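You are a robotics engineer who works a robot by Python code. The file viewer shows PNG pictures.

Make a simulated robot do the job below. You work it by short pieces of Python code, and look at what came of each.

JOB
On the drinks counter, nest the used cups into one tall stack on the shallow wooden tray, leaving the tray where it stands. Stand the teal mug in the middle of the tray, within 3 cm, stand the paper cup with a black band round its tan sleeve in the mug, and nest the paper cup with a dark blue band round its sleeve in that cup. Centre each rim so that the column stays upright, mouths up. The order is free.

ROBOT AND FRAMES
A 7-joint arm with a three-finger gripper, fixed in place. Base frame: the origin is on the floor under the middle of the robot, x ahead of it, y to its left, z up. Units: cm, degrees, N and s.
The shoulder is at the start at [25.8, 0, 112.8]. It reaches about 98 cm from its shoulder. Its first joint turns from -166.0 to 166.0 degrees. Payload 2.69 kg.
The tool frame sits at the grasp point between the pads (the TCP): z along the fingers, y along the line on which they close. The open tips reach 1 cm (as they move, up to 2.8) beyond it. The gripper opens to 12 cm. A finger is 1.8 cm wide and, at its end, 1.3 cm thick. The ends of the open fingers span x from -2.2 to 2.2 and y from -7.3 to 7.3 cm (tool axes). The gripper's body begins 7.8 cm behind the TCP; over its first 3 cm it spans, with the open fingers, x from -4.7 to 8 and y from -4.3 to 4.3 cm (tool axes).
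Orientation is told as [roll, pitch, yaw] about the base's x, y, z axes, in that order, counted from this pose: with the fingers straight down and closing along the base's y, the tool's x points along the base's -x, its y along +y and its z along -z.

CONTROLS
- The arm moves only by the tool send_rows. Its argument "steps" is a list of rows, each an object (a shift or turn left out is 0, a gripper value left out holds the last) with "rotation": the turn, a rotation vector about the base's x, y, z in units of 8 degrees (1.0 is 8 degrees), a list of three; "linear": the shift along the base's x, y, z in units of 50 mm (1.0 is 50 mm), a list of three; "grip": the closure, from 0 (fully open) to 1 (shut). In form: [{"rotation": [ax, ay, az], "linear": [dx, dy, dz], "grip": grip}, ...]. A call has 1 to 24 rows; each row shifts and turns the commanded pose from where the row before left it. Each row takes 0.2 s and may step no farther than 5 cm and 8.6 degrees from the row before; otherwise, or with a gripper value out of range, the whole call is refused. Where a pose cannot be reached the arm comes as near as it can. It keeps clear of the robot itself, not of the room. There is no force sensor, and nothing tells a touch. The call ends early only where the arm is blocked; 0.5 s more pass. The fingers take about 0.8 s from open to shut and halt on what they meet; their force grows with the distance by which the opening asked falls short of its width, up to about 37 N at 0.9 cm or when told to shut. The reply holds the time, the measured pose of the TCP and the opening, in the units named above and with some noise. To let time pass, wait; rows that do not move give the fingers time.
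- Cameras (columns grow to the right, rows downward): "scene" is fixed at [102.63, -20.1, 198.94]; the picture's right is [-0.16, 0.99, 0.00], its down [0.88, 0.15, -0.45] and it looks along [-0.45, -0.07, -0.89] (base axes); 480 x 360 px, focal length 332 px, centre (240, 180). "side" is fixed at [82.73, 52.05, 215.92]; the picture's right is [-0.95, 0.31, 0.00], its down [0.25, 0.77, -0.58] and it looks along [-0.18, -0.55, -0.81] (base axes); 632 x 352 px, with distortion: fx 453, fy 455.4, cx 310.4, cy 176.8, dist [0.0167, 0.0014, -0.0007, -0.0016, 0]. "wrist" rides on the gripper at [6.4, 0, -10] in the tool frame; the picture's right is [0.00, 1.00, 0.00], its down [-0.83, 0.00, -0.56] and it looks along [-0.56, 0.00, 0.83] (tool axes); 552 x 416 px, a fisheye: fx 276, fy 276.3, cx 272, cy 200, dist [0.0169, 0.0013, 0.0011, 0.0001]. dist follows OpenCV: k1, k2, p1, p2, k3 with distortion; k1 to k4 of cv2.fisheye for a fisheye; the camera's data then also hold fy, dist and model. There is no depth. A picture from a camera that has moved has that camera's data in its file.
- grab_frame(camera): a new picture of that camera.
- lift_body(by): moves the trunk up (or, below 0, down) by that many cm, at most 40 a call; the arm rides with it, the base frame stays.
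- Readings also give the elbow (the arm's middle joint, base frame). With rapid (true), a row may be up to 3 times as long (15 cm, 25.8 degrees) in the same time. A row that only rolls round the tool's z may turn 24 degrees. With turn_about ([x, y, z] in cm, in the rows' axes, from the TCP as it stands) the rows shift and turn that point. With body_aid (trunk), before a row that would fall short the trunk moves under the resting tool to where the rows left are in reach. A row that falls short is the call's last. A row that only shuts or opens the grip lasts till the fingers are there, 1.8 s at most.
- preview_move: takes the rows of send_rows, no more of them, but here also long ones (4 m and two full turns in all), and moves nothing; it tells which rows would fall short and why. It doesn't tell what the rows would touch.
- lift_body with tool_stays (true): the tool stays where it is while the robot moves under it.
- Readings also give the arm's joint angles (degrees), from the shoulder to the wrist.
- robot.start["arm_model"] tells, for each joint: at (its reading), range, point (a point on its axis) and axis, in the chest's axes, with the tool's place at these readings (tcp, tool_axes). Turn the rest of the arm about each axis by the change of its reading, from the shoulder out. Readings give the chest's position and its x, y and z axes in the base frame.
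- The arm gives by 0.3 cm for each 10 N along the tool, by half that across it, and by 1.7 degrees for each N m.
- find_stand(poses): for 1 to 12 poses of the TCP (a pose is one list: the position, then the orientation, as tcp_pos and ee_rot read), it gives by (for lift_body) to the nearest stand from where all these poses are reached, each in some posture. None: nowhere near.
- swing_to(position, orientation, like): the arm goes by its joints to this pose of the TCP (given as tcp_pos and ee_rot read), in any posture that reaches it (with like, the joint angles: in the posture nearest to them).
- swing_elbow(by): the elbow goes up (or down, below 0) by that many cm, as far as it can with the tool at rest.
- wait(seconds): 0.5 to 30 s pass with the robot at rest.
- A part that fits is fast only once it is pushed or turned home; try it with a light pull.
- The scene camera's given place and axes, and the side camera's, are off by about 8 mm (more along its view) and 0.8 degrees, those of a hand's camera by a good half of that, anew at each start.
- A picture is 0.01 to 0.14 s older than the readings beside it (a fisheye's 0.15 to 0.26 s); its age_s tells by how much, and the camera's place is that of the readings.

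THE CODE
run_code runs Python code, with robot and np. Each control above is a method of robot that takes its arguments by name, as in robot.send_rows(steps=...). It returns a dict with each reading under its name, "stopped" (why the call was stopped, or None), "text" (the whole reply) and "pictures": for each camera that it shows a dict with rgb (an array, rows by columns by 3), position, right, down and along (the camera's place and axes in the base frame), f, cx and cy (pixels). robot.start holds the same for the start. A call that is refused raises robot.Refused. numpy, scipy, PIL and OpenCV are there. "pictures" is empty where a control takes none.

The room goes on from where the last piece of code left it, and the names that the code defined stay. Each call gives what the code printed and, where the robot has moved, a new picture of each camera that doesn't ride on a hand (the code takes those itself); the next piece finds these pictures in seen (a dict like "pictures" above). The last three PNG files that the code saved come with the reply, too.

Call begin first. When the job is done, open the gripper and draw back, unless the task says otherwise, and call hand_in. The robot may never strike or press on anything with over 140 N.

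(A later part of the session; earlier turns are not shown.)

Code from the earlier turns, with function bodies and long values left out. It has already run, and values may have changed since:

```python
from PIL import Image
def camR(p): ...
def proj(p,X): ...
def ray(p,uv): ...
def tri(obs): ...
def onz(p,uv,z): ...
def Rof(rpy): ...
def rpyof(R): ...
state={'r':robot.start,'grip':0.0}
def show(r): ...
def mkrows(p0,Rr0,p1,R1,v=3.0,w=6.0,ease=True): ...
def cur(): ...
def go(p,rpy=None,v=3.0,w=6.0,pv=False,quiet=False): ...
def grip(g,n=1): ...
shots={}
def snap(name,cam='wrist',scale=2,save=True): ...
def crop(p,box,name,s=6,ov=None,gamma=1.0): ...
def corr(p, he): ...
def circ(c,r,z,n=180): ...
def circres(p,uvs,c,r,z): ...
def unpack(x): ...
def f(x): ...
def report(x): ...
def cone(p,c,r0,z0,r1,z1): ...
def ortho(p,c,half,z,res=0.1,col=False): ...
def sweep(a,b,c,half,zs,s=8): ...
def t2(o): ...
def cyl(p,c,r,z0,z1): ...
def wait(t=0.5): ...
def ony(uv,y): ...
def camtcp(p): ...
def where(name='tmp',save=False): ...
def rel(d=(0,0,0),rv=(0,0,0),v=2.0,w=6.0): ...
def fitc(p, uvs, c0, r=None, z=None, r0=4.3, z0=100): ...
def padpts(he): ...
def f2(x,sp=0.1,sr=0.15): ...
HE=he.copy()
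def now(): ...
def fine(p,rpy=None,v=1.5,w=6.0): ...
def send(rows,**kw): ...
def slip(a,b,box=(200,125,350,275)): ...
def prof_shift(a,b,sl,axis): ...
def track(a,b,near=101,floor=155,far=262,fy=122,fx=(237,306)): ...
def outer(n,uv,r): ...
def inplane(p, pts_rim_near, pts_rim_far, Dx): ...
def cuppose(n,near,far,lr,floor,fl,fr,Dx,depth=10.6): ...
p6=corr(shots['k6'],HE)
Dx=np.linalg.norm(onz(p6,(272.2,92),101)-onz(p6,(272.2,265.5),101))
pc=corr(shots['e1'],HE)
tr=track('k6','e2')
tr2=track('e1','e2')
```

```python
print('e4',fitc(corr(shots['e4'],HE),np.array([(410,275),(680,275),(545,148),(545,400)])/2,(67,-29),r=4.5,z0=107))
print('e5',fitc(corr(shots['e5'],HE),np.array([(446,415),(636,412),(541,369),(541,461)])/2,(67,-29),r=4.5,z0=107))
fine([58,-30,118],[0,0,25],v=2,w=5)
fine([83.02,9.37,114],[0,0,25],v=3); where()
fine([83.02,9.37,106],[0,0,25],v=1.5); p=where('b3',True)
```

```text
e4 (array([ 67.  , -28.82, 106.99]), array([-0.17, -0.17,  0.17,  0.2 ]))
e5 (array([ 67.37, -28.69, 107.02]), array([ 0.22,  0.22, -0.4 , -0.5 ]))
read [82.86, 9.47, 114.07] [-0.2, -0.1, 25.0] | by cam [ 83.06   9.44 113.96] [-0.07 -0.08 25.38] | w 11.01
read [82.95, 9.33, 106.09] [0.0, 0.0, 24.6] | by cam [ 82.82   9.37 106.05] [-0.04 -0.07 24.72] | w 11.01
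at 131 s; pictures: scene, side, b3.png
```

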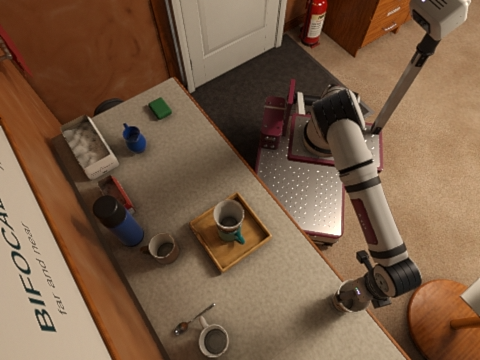

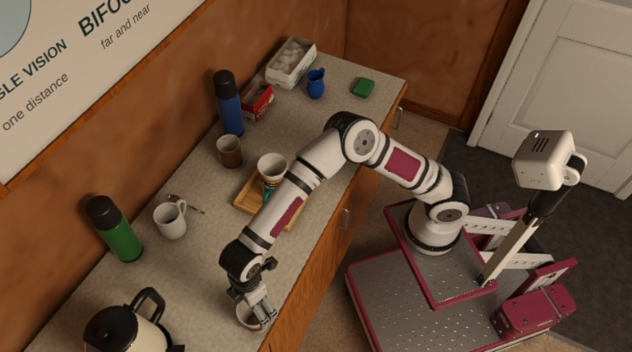

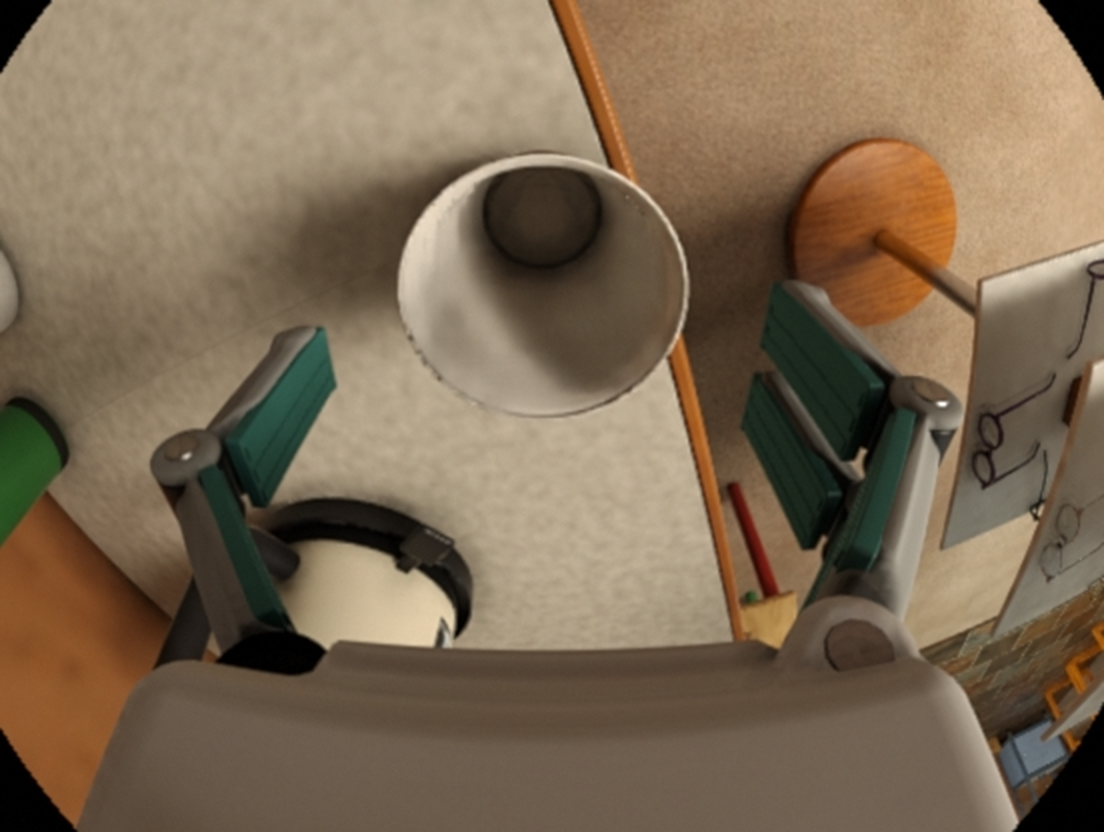

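```python
x,e=fitc(corr(shots['b3'],HE),np.array([(398,285),(690,285),(544,153),(544,419)])/2,(83,9),r=4.5,z0=101); print(x,e)
fine([(x[0]+83.02)/2,(x[1]+9.37)/2,102.0],[0,0,25.1],v=0.8); p=where('b4',False)
grip(0.20); grip(0.24); p=where('b5',True)
```

```text
[ 82.9    9.42 100.95] [ 0.33  0.33 -0.33 -0.39]
read [83.05, 9.37, 102.14] [0.0, 0.2, 25.0] | by cam [ 83.07   9.39 101.99] [ 0.01 -0.11 25.28] | w 11.01
{'clock': 134.2, 'tcp_pos': [83.05, 9.38, 102.13], 'ee_rot': [0.0, 0.2, 25.0], 'grip_width': 9.63, 'joint angles': [17.7, 43.9, 43.1, 86.4, -32.3, 62.6, 7.6], 'elbow': [54.63, -6.44, 138.81], 'stopped': None}
{'clock': 134.8, 'tcp_pos': [83.05, 9.39, 102.12], 'ee_rot': [0.0, 0.3, 25.0], 'grip_width': 9.11, 'joint angles': [17.6, 44.0, 43.1, 86.4, -32.3, 62.7, 7.6], 'elbow': [54.52, -6.47, 138.96], 'stopped': None}
read [83.05, 9.38, 102.12] [0.0, 0.3, 25.0] | by cam [ 83.09   9.4  101.98] [ 0.04 -0.01 25.28] | w 9.11
at 135 s; pictures: scene, side, b5.png
```

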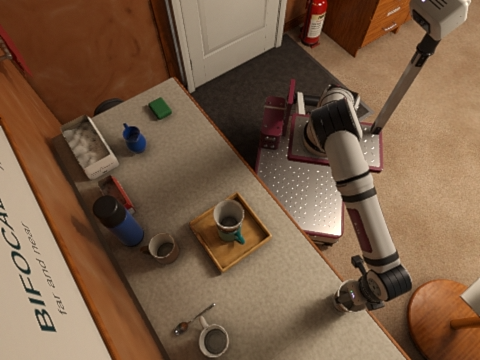

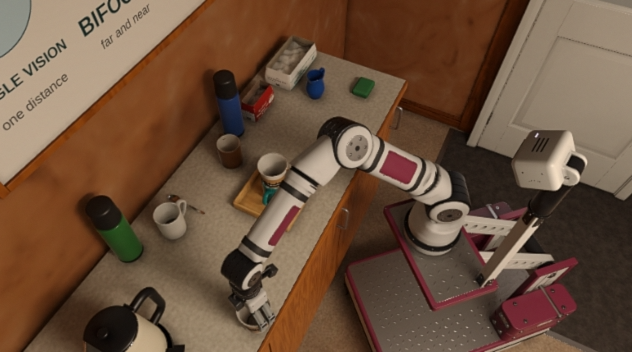

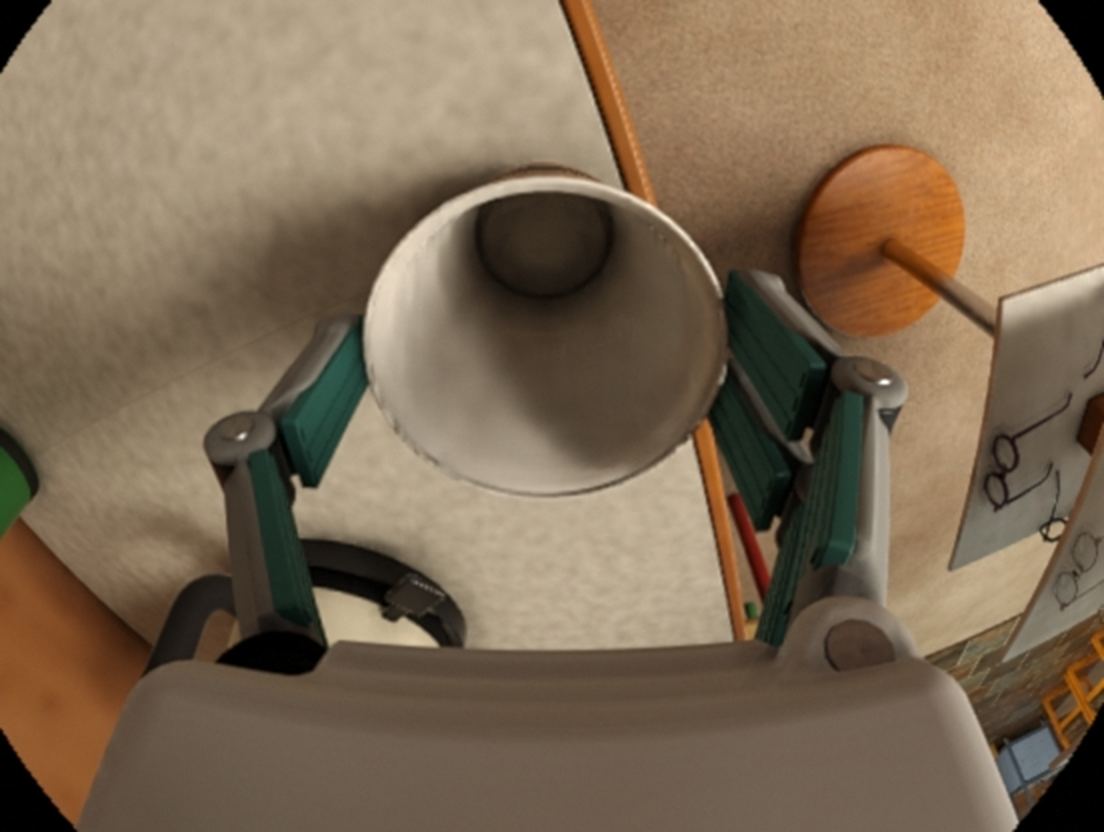

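```python
print(fitc(corr(shots['b5'],HE),np.array([(363,338),(727,338),(545,175),(545,498)])/2,(83,9),r=4.5,z0=101))
grip(0.292); p=where('b6',False)
rel([0,0,1.0],v=0.3); p=where('b7',True)
TB=dict(near=95,floor=148,far=246,fy=118,fx=(238,306))
print(track('b6','b7',**TB))
```

```text
(array([ 83.08,   9.43, 100.84]), array([-0.16, -0.16,  0.15,  0.21]))
{'clock': 135.9, 'tcp_pos': [83.08, 9.32, 102.07], 'ee_rot': [0.0, 0.3, 25.0], 'grip_width': 8.62, 'joint angles': [17.6, 44.0, 43.1, 86.2, -32.2, 62.9, 7.5], 'elbow': [54.52, -6.47, 138.96], 'stopped': None}
read [83.12, 9.3, 102.13] [0.0, 0.1, 25.0] | by cam [ 83.08   9.36 102.25] [ 0.07 -0.13 25.33] | w 8.08
read [83.21, 9.38, 103.06] [0.0, 0.2, 25.0] | by cam [ 83.26   9.31 103.03] [-0.03 -0.02 25.35] | w 8.55
{'near': -1.15, 'floor': 0.05, 'far': -0.95, 'fl': -2.2, 'fr': 1.3}
at 138 s; pictures: scene, side, b7.png
```

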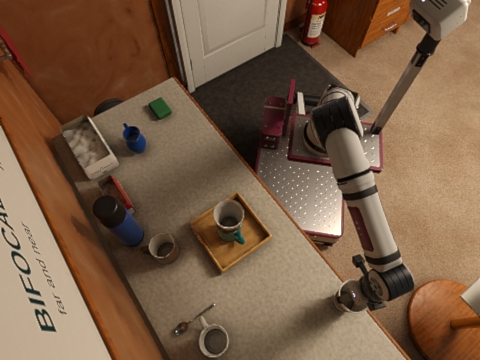

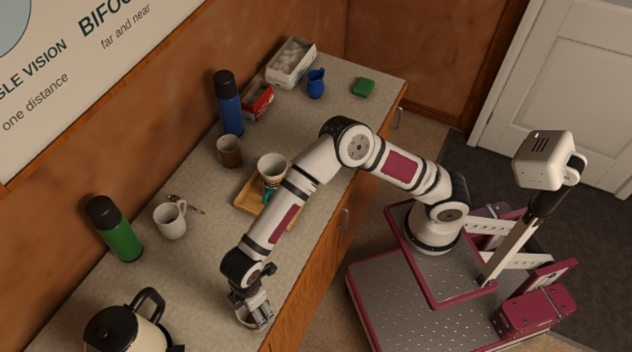

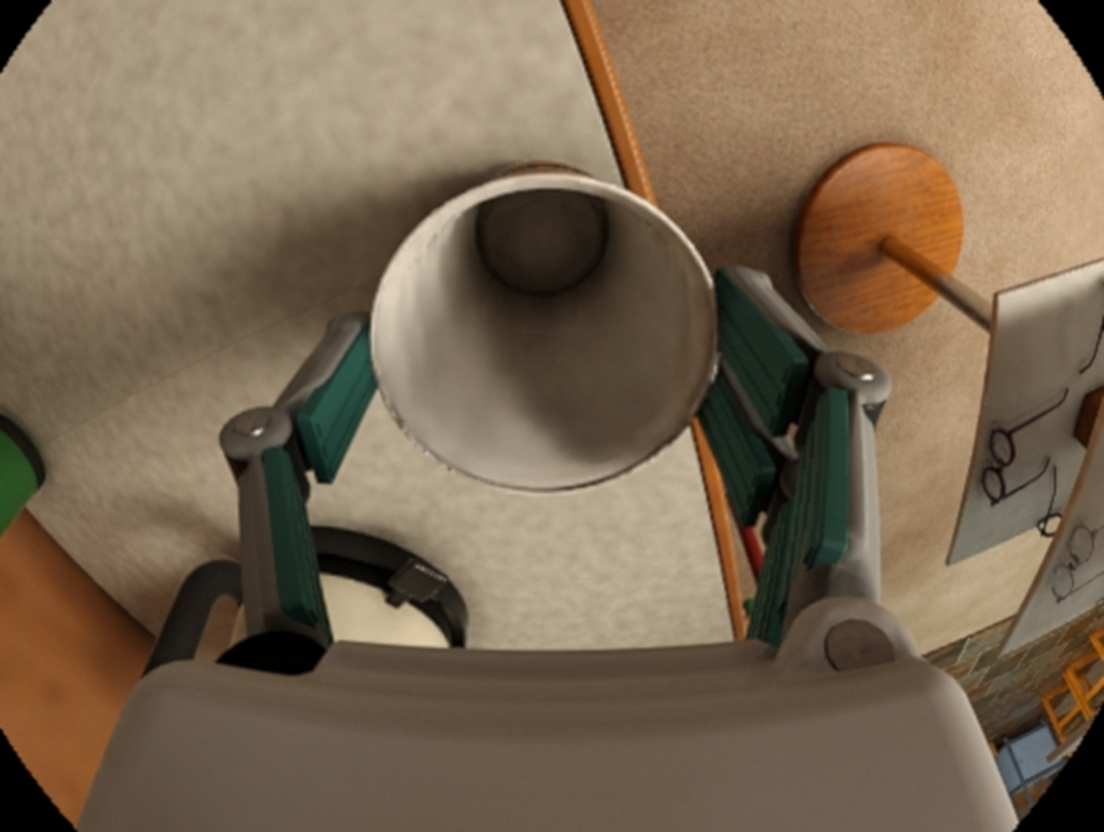

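```python
for i in range(5):
    wait(0.7); snap('tmp',save=False); print(state['r']['grip_width'],track('b7','tmp',**TB))
a=crop(shots['b6'],(160,70,390,270),None,3); b=crop(shots['tmp'],(160,70,390,270),None,3); Image.fromarray(np.hstack([a,b])).save('a.png')
```

```text
8.55 {'near': -0.0, 'floor': -0.0, 'far': -0.0, 'fl': -0.0, 'fr': -0.05}
8.55 {'near': -0.0, 'floor': 0.05, 'far': -0.0, 'fl': -0.05, 'fr': -0.0}
8.55 {'near': -0.0, 'floor': -0.0, 'far': -0.0, 'fl': -0.05, 'fr': -0.0}
8.55 {'near': -0.0, 'floor': -0.0, 'far': -0.0, 'fl': -0.0, 'fr': -0.0}
8.55 {'near': -0.0, 'floor': 0.05, 'far': -0.0, 'fl': -0.0, 'fr': -0.0}
at 142 s; pictures: scene, side, a.png
```

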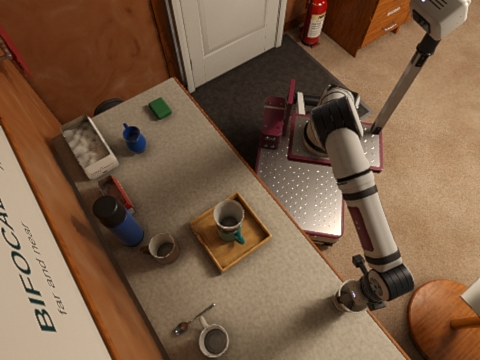

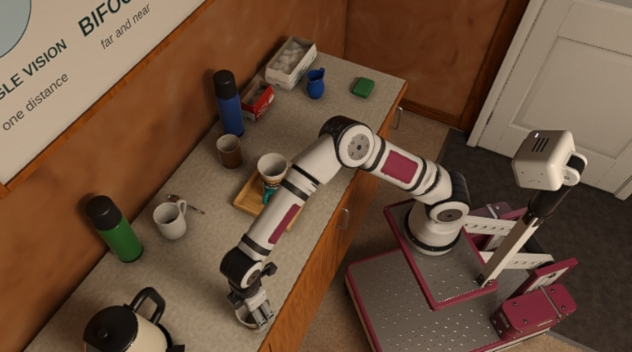

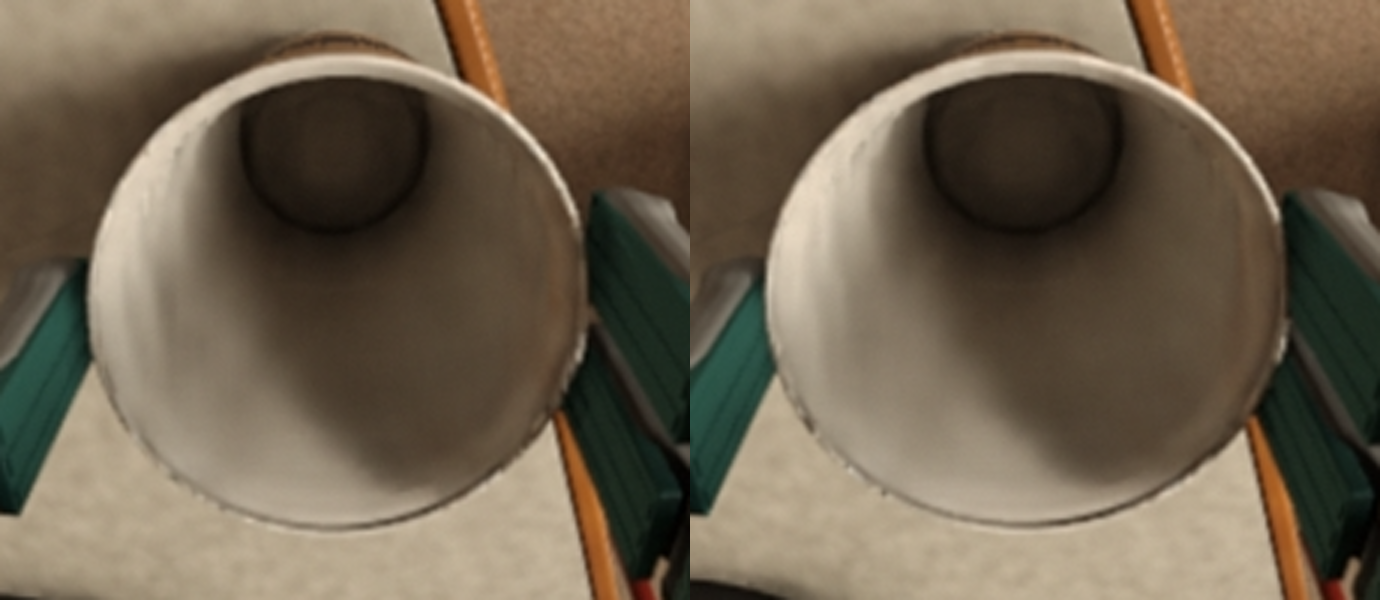

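```python
def chk(n='tmp',save=False):
    where(n,save); tr=track('b7',n,**TB); print('   ',tr); assert max(abs(v) for v in tr.values())<2.0
rel([0,0,0.8],v=0.4)
fine([82,-10,104],v=1.2); chk()
fine([82,-12,113],v=1.2); chk()
fine([80,-14,122],v=1.2); chk()
ORB=[0,0,25.2]
fine([67.04,-28.9,122],ORB,v=1.2); chk('b8',True)
```

```text
read [82.09, -10.08, 103.9] [0.0, 0.1, 25.0] | by cam [ 82.12 -10.09 104.03] [-0.03 -0.01 25.34] | w 8.55
    {'near': -0.0, 'floor': -0.1, 'far': 0.1, 'fl': -0.15, 'fr': -0.1}
read [82.16, -11.87, 112.98] [0.1, -0.1, 25.0] | by cam [ 82.08 -11.79 112.93] [ 0.07 -0.05 25.33] | w 8.55
    {'near': 0.05, 'floor': -0.0, 'far': 0.1, 'fl': -0.15, 'fr': -0.05}
read [79.94, -14.15, 121.9] [0.1, -0.1, 25.0] | by cam [ 79.91 -14.14 121.96] [ 0.  -0.  25.3] | w 8.55
    {'near': 0.05, 'floor': -0.0, 'far': 5.0, 'fl': -0.15, 'fr': -0.1}
Traceback (most recent call last):
  File "code41", line 7, in <module>
    fine([80,-14,122],v=1.2); chk()
                              ~~~^^
  File "code41", line 3, in chk
    where(n,save); tr=track('b7',n,**TB); print('   ',tr); assert max(abs(v) for v in tr.values())<2.0
                                                                  ^^^^^^^^^^^^^^^^^^^^^^^^^^^^^^^^^^^^
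AssertionError
at 154 s; pictures: scene, side
```

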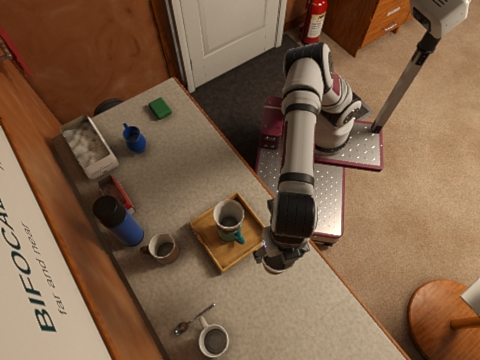

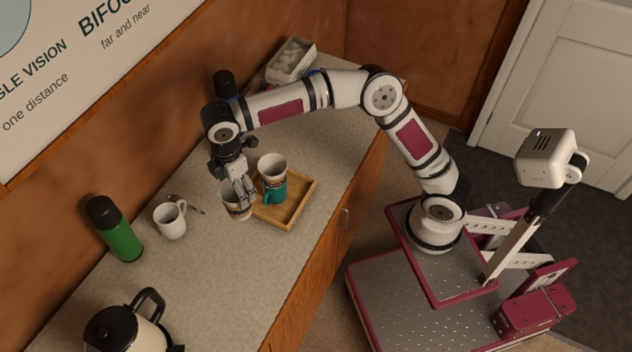

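```python
p=where('b8',True)
```

```text
read [79.94, -14.15, 121.9] [0.1, -0.1, 25.0] | by cam [ 79.92 -14.14 121.96] [ 0.01 -0.   25.3 ] | w 8.55
at 154 s; pictures: scene, side, b8.png
```

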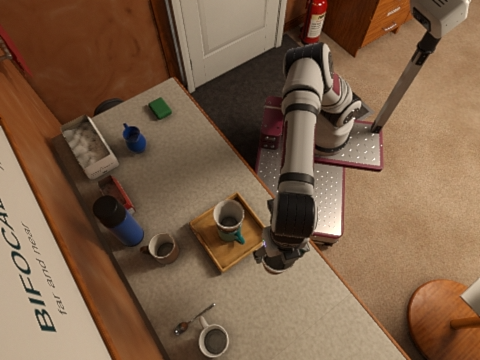

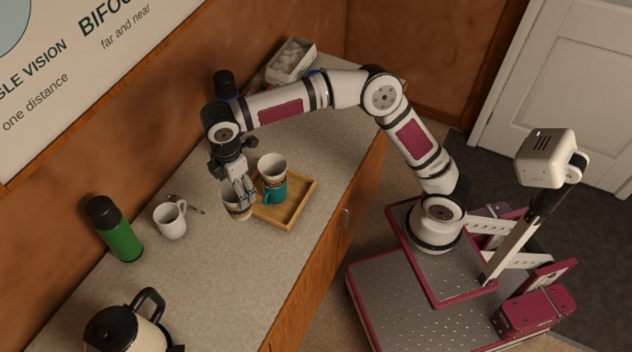

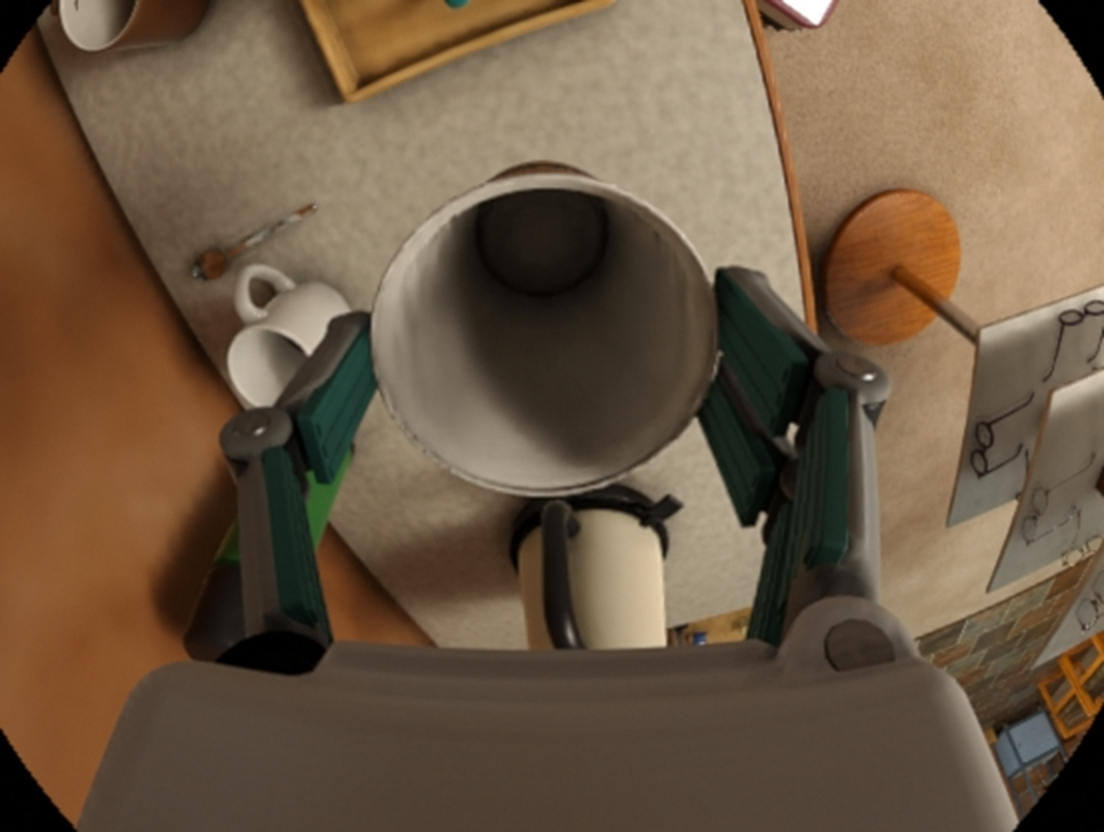

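```python
ORB=[0,0,25.2]
fine([67.04,-28.9,122],ORB,v=1.2); p=where('b9',True); print(track('b7','b9',**TB))
t,R=camtcp(p); pc=corr(p,HE)
fl=np.array([(476,235),(608,235),(542,295)])/2
print('floor',fitc(pc,fl,(67,-29),r=2.75,z0=110))
print('rim',inplane(pc,(272.3,86.3),(272.3,247.3),8.95))
```

```text
read [67.01, -28.95, 121.94] [0.1, -0.1, 25.0] | by cam [ 67.01 -28.91 121.98] [ 0.04 -0.06 25.35] | w 8.55
{'near': 0.1, 'floor': -0.05, 'far': 0.1, 'fl': -0.1, 'fr': -0.05}
floor (array([ 67.08, -28.92, 110.12]), array([-0., -0., -0.]))
rim [ 66.94 -28.93 120.82]
at 159 s; pictures: scene, side, b9.png
```

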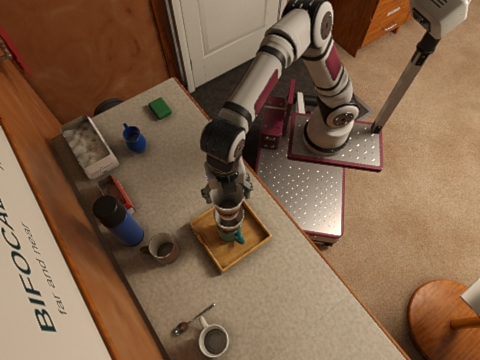

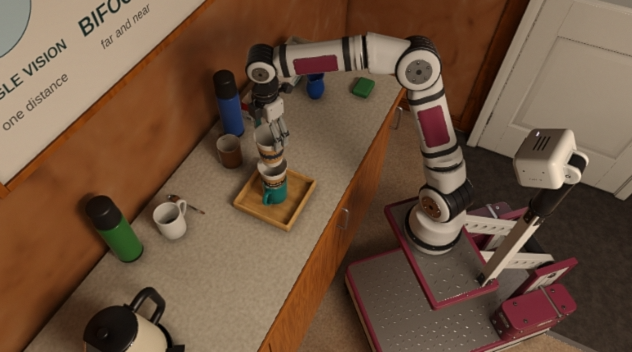

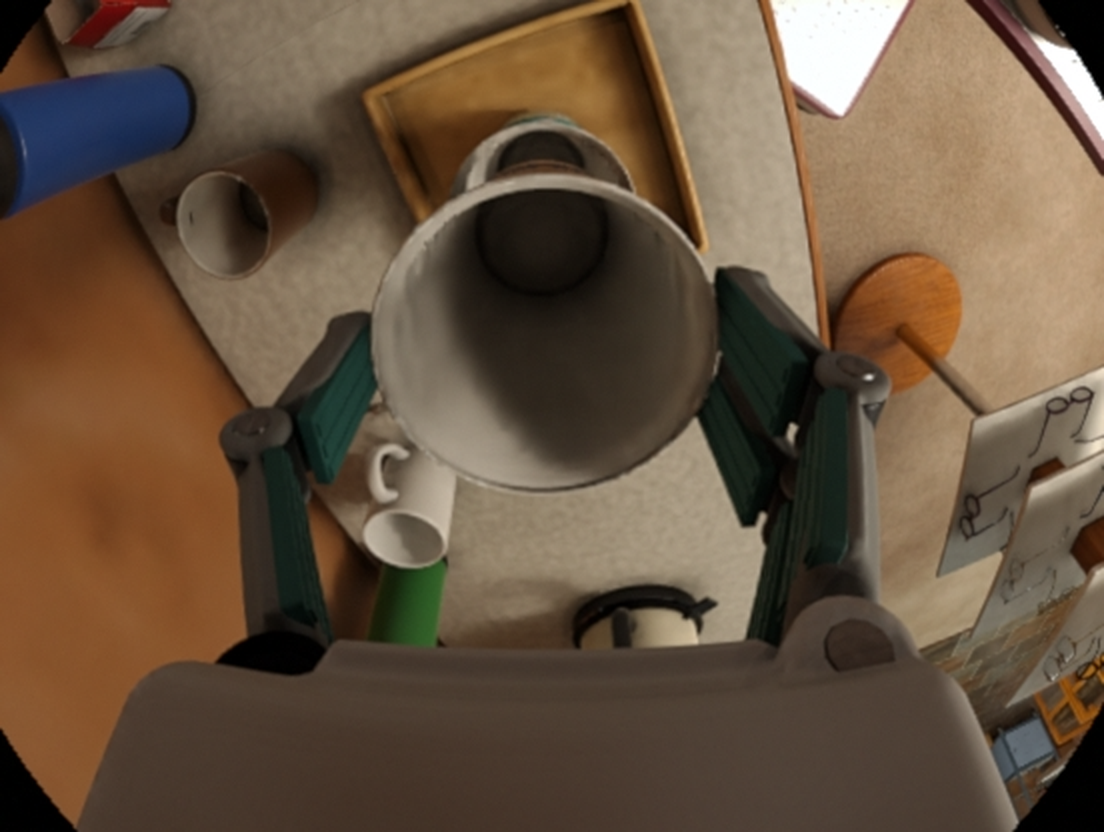

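```python
fine([67.04,-28.9,117],ORB,v=0.8); p=where('b10',False); print(track('b9','b10',**TB))
fine([67.04,-28.9,113.6],v=0.6); p=where('b11',True); tr=track('b9','b11',**TB); print(tr)
if max(abs(v) for v in tr.values())<0.8:
  for i in range(14):
    rel([0,0,-0.3],v=0.4); p=where('f',True); tr=track('b11','f',**TB); print('   ',tr)
    if max(abs(v) for v in tr.values())>0.8 or camtcp(p)[0][2]<109.75: break
```

```text
read [66.93, -28.95, 117.15] [0.1, -0.1, 25.0] | by cam [ 66.97 -28.84 117.05] [ 0.05 -0.02 25.28] | w 8.55
{'near': -0.0, 'floor': 0.05, 'far': 0.05, 'fl': 0.05, 'fr': -0.0}
read [67.03, -28.78, 113.49] [0.1, -0.1, 25.0] | by cam [ 66.98 -28.73 113.53] [-0.08 -0.05 25.31] | w 8.55
{'near': -0.0, 'floor': -0.0, 'far': -0.05, 'fl': -0.0, 'fr': 0.05}
read [66.99, -28.91, 113.13] [0.1, -0.1, 25.0] | by cam [ 66.95 -28.81 113.08] [ 0.11  0.   25.33] | w 8.55
    {'near': -0.0, 'floor': 0.05, 'far': -0.05, 'fl': -0.0, 'fr': -0.05}
read [67.1, -28.88, 112.78] [0.1, -0.1, 25.0] | by cam [ 67.06 -28.86 112.94] [ 0.04 -0.11 25.33] | w 8.55
    {'near': -0.0, 'floor': 0.05, 'far': -0.05, 'fl': -0.0, 'fr': -0.0}
read [67.03, -28.87, 112.5] [0.1, -0.1, 25.0] | by cam [ 67.14 -28.8  112.67] [-0.04 -0.05 25.3 ] | w 8.55
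    {'near': -0.0, 'floor': -0.0, 'far': -0.05, 'fl': -0.0, 'fr': 0.05}
read [67.04, -29.01, 112.28] [0.1, -0.1, 25.0] | by cam [ 66.91 -28.97 112.32] [ 0.05 -0.   25.32] | w 8.55
    {'near': -0.0, 'floor': 0.05, 'far': -0.0, 'fl': -0.0, 'fr': -0.0}
read [67.24, -28.82, 112.1] [0.1, -0.1, 25.0] | by cam [ 67.17 -28.89 112.16] [-0.02  0.01 25.3 ] | w 8.55
    {'near': -0.0, 'floor': -0.0, 'far': -0.05, 'fl': 0.05, 'fr': 0.05}
read [67.04, -28.87, 111.72] [0.1, -0.1, 25.0] | by cam [ 67.08 -28.83 111.67] [ 0.04 -0.07 25.25] | w 8.55
    {'near': -0.0, 'floor': -0.0, 'far': -0.05, 'fl': -0.05, 'fr': -0.05}
read [67.03, -29.02, 111.48] [0.1, -0.1, 25.0] | by cam [ 67.01 -28.9  111.5 ] [-0.1  -0.06 25.31] | w 8.55
    {'near': -0.0, 'floor': 0.2, 'far': 0.05, 'fl': 0.05, 'fr': 0.05}
read [67.08, -28.86, 111.24] [0.1, -0.1, 25.0] | by cam [ 67.13 -28.81 111.24] [ 0.06 -0.06 25.3 ] | w 8.55
    {'near': 0.05, 'floor': -0.65, 'far': -0.35, 'fl': 0.05, 'fr': -0.0}
read [67.0, -28.92, 110.86] [0.0, -0.1, 25.0] | by cam [ 67.1  -28.89 110.9 ] [-0.05 -0.02 25.28] | w 8.65
    {'near': 1.35, 'floor': -0.8, 'far': 0.55, 'fl': -0.25, 'fr': 0.75}
at 174 s; pictures: scene, side, b11.png, f.png
```

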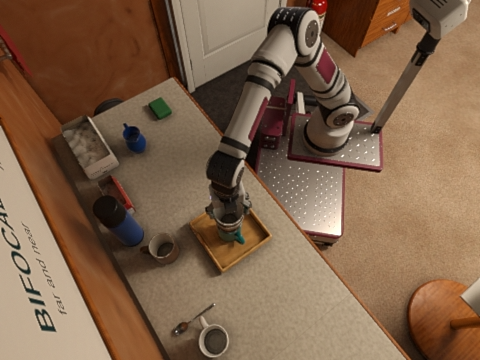

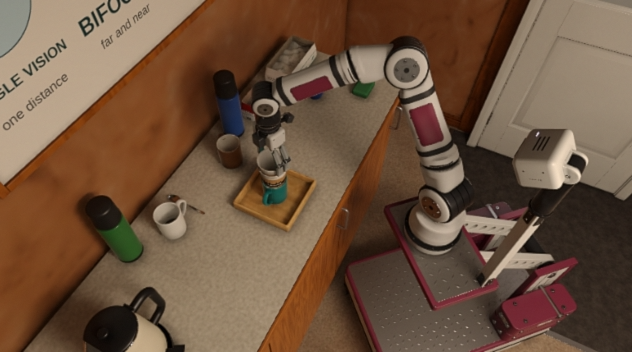

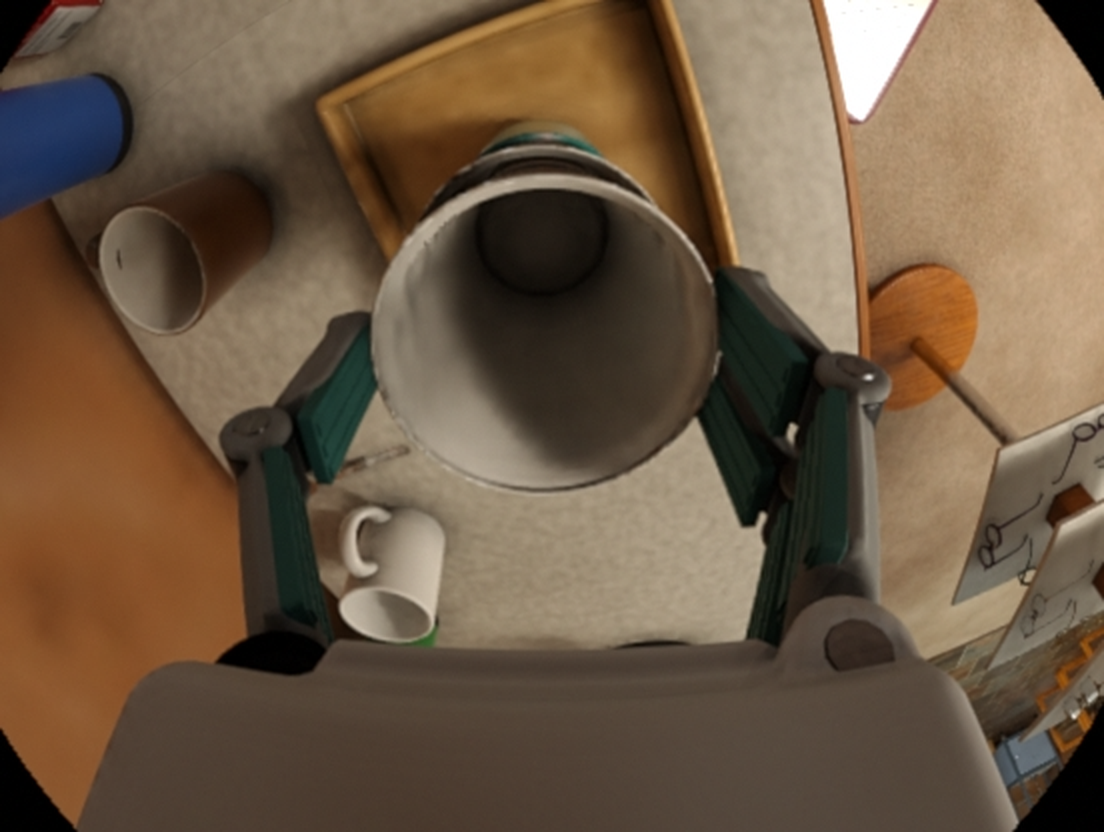

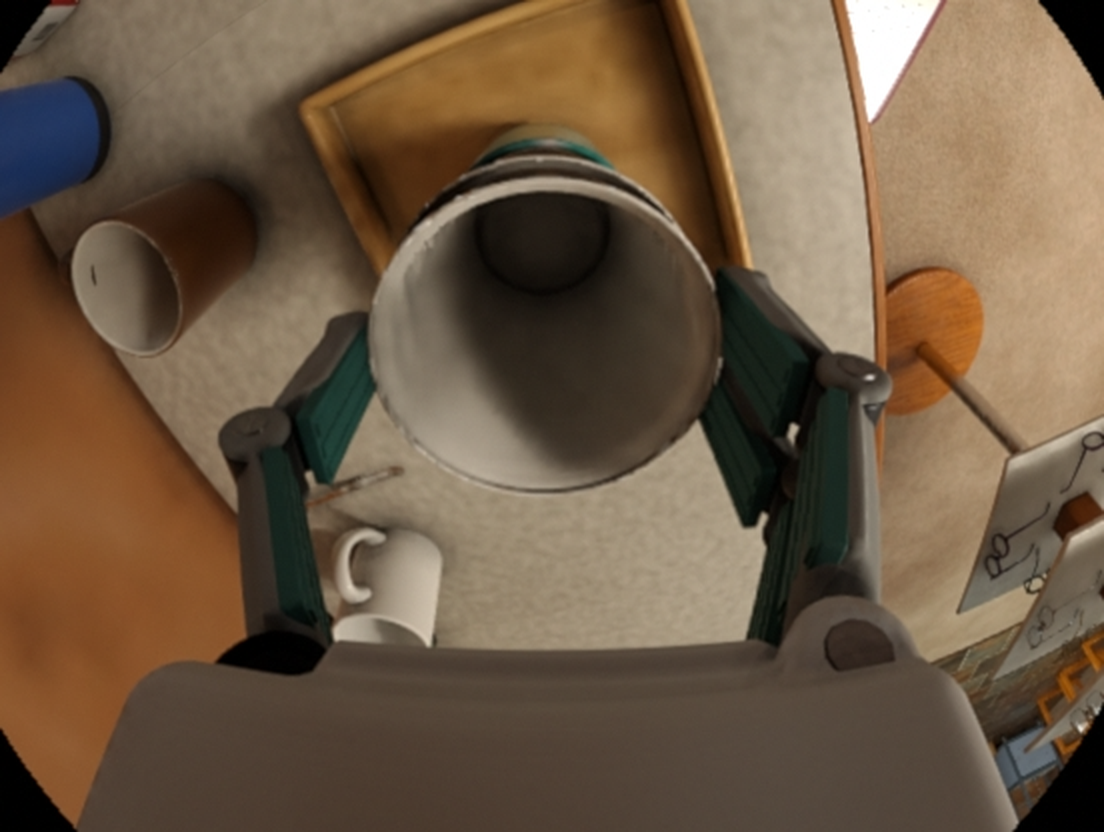

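```python
shots['f0']=shots['f']
rel([-0.05,0,-0.25],v=0.4); p=where('f1',True); print(track('b11','f1',**TB),track('f0','f1',**TB))
```

```text
read [66.99, -28.93, 110.69] [0.1, -0.1, 25.0] | by cam [ 67.17 -28.9  110.62] [ 0.03 -0.07 25.25] | w 8.68
{'near': 2.35, 'floor': -0.1, 'far': 1.85, 'fl': -0.65, 'fr': 1.05} {'near': 1.0, 'floor': 0.7, 'far': 1.3, 'fl': -0.4, 'fr': 0.3}
at 175 s; pictures: scene, side, f1.png
```

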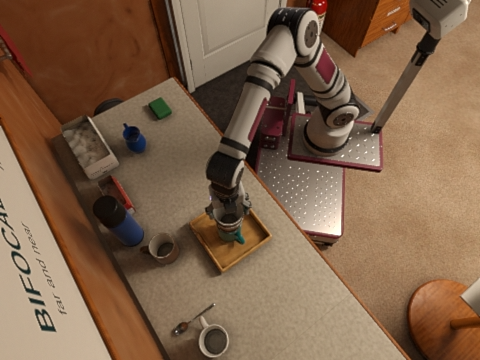

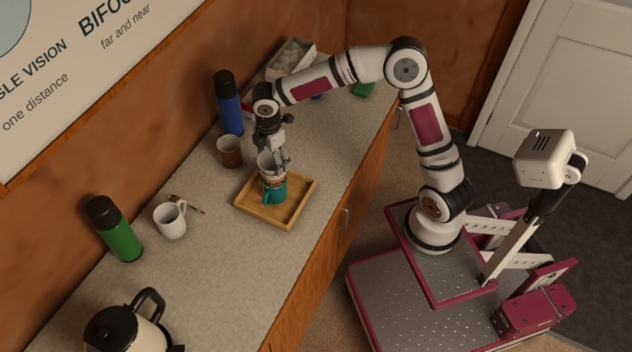

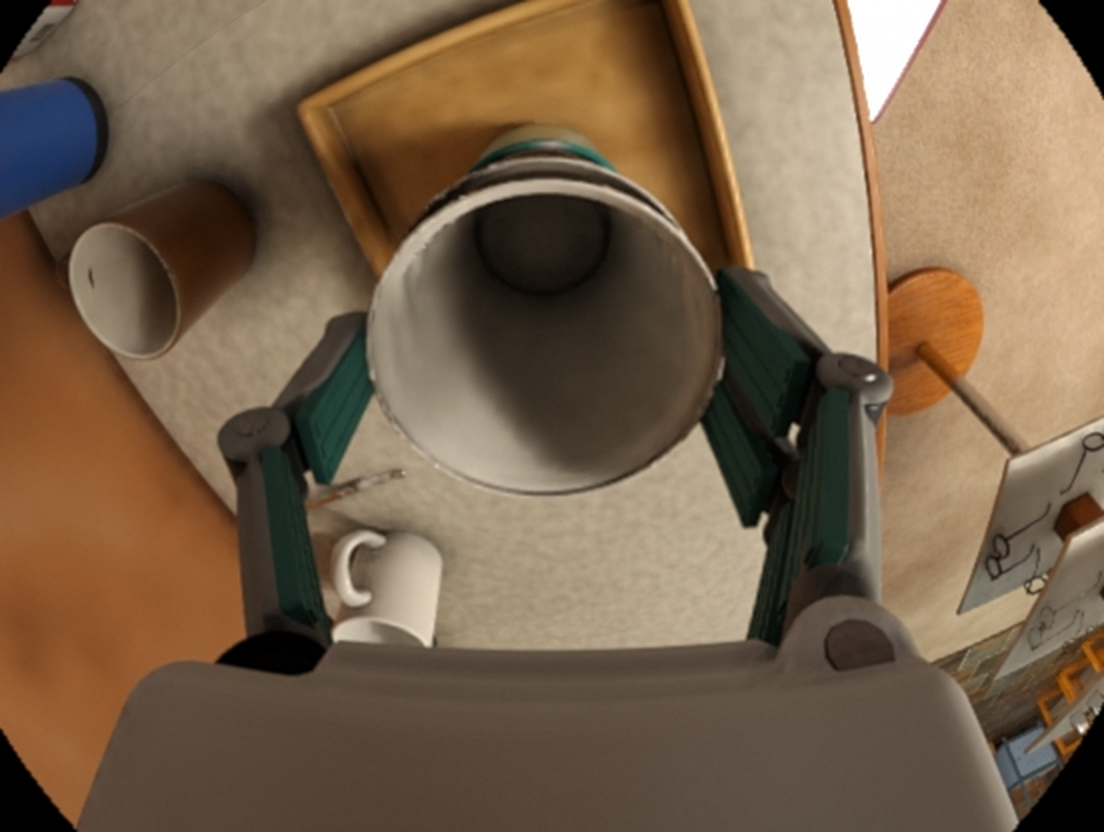

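```python
grip(0.23); grip(0.0); p=where('f2',True)
rel([0,0,7],v=1.0); p=where('f3',True)
fine([54,-35,118],[0,0,25],v=2,w=5)
fine([54,-35,111],[0,-35,25],v=2,w=5); p=where('f4',True)
```

```text
{'clock': 175.2, 'tcp_pos': [66.92, -28.9, 110.66], 'ee_rot': [0.1, 0.0, 25.0], 'grip_width': 9.2, 'joint angles': [69.8, 28.0, 47.4, 97.6, -22.6, 64.4, -40.8], 'elbow': [35.94, -18.41, 146.24], 'stopped': None}
{'clock': 175.8, 'tcp_pos': [66.93, -28.88, 110.76], 'ee_rot': [0.2, 0.0, 25.0], 'grip_width': 12.02, 'joint angles': [69.8, 28.1, 47.4, 97.5, -22.6, 64.5, -40.8], 'elbow': [35.94, -18.41, 146.24], 'stopped': None}
read [66.94, -28.88, 110.76] [0.2, 0.0, 25.0] | by cam [ 67.11 -28.94 110.63] [ 0.11 -0.01 25.24] | w 12.02
read [67.04, -28.95, 117.5] [0.2, 0.0, 25.0] | by cam [ 67.07 -28.85 117.8 ] [-0.06  0.04 25.22] | w 12.02
read [53.89, -35.04, 111.07] [0.0, -34.7, 24.9] | by cam [ 53.97 -35.03 111.1 ] [ -0.13 -34.71  25.24] | w 12.02
at 184 s; pictures: scene, side, f2.png, f3.png, f4.png
```

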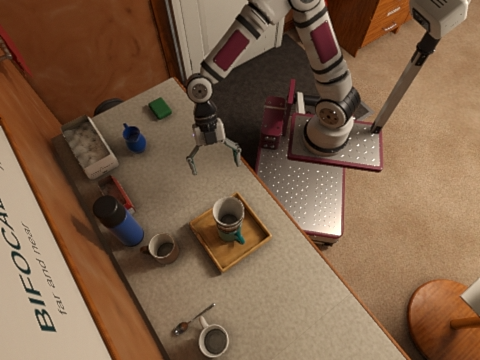

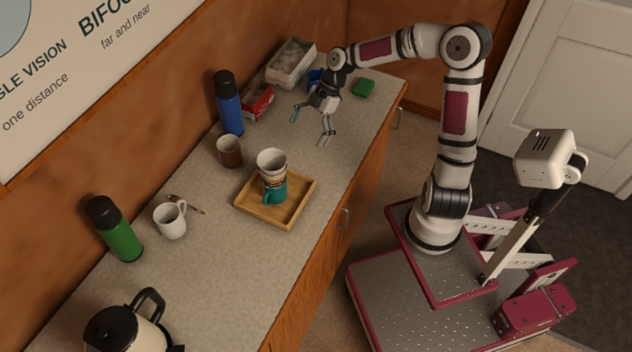

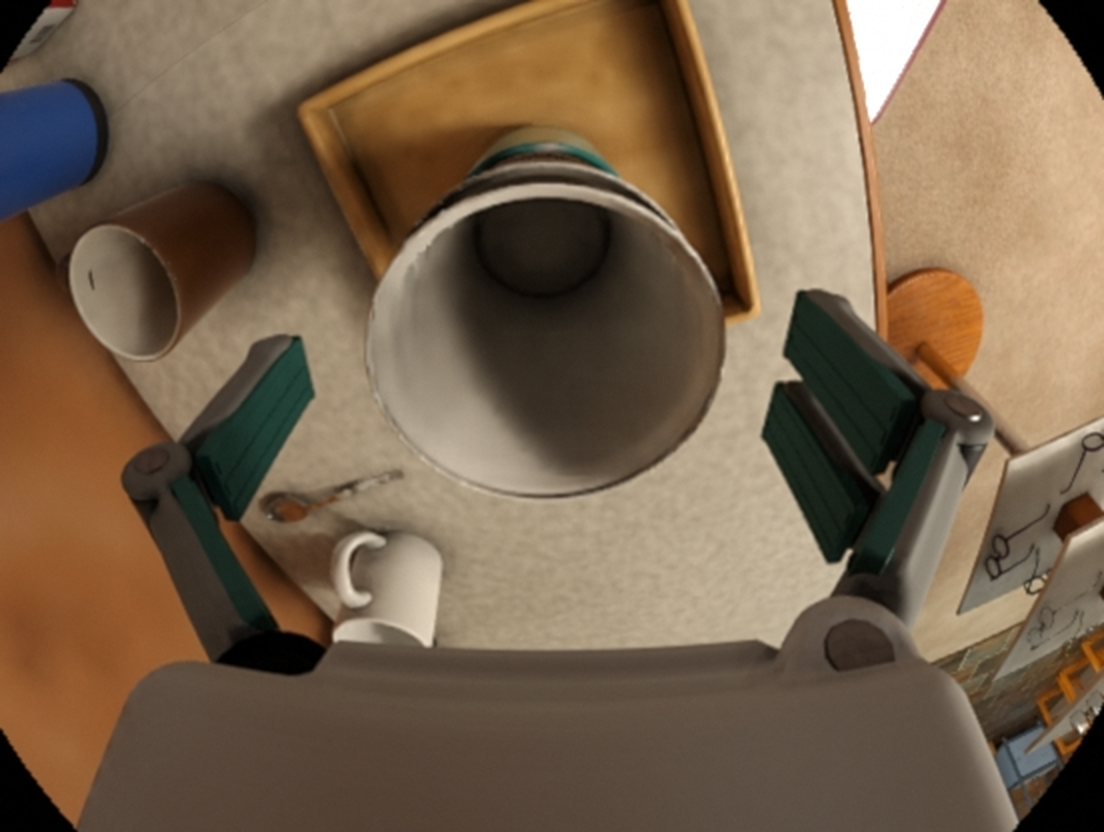

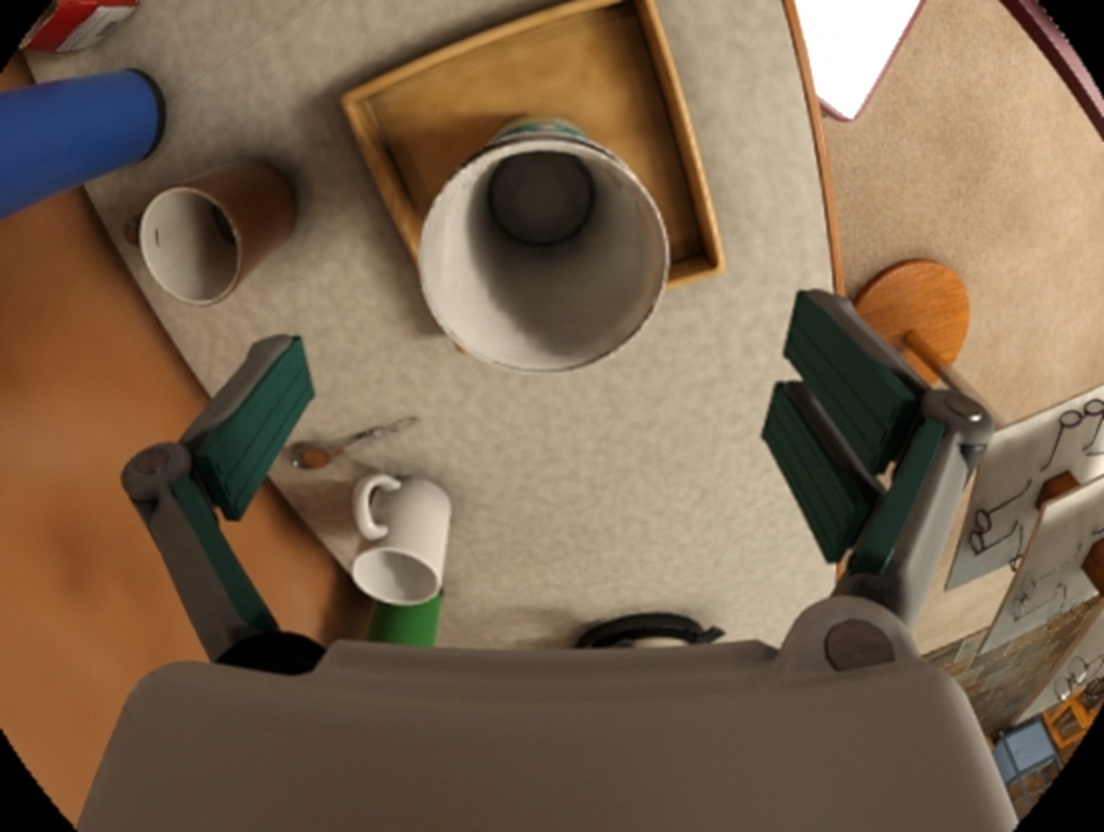

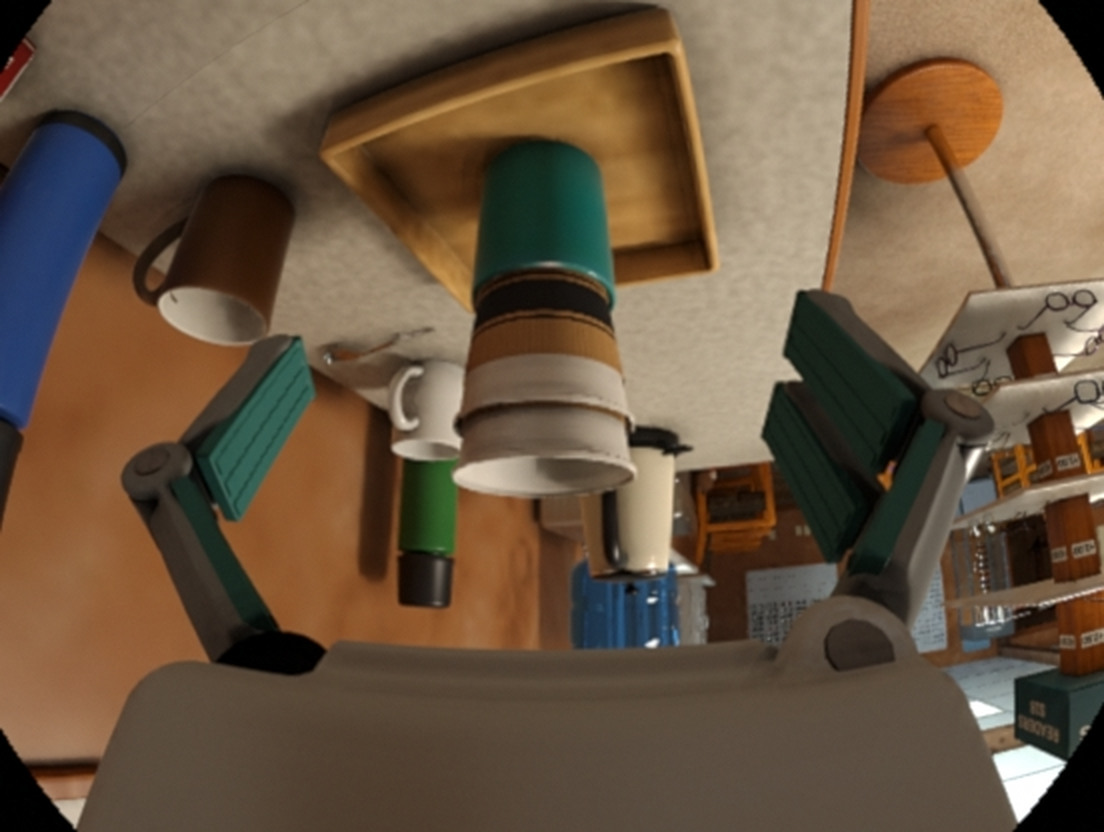

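```python
fine([53,-35,121],[0,0,25],v=2.5,w=6)
fine([60,-14,121],[0,0,-65],v=2.5,w=7)
fine([60.6,-15.0,112],[0,-35,-65],v=2,w=5); p=where('f5',True)
pc=corr(p,HE); c=(67.08,-28.85)
ov=[(proj(pc,circ(c,r,z,70)),col) for r,z,col in [(4.0,90.6,(255,255,0)),(4.0,99.8,(255,255,0)),(4.5,106.95,(255,0,0)),(4.5,109.55,(0,255,0))]]
crop(pc,(200,55,350,275),'a',5,ov)
print('top rim',fitc(corr(shots['f3'],HE),np.array([(419,258),(670,258),(545,138),(545,373)])/2,(67,-29),r=4.5,z0=109))
print('top rim',fitc(corr(shots['f2'],HE),np.array([(365,340),(726,340),(546,182),(546,501)])/2,(67,-29),r=4.5,z0=109))
```

```text
read [60.66, -15.0, 112.12] [0.3, -34.8, -65.3] | by cam [ 60.67 -14.92 111.98] [  0.24 -34.93 -64.91] | w 12.02
top rim (array([ 67.1 , -28.8 , 109.62]), array([ 0.04,  0.04, -0.04, -0.04]))
top rim (array([ 67.24, -28.83, 109.45]), array([-0.17, -0.17,  0.17,  0.23]))
at 194 s; pictures: scene, side, f5.png, a.png
```

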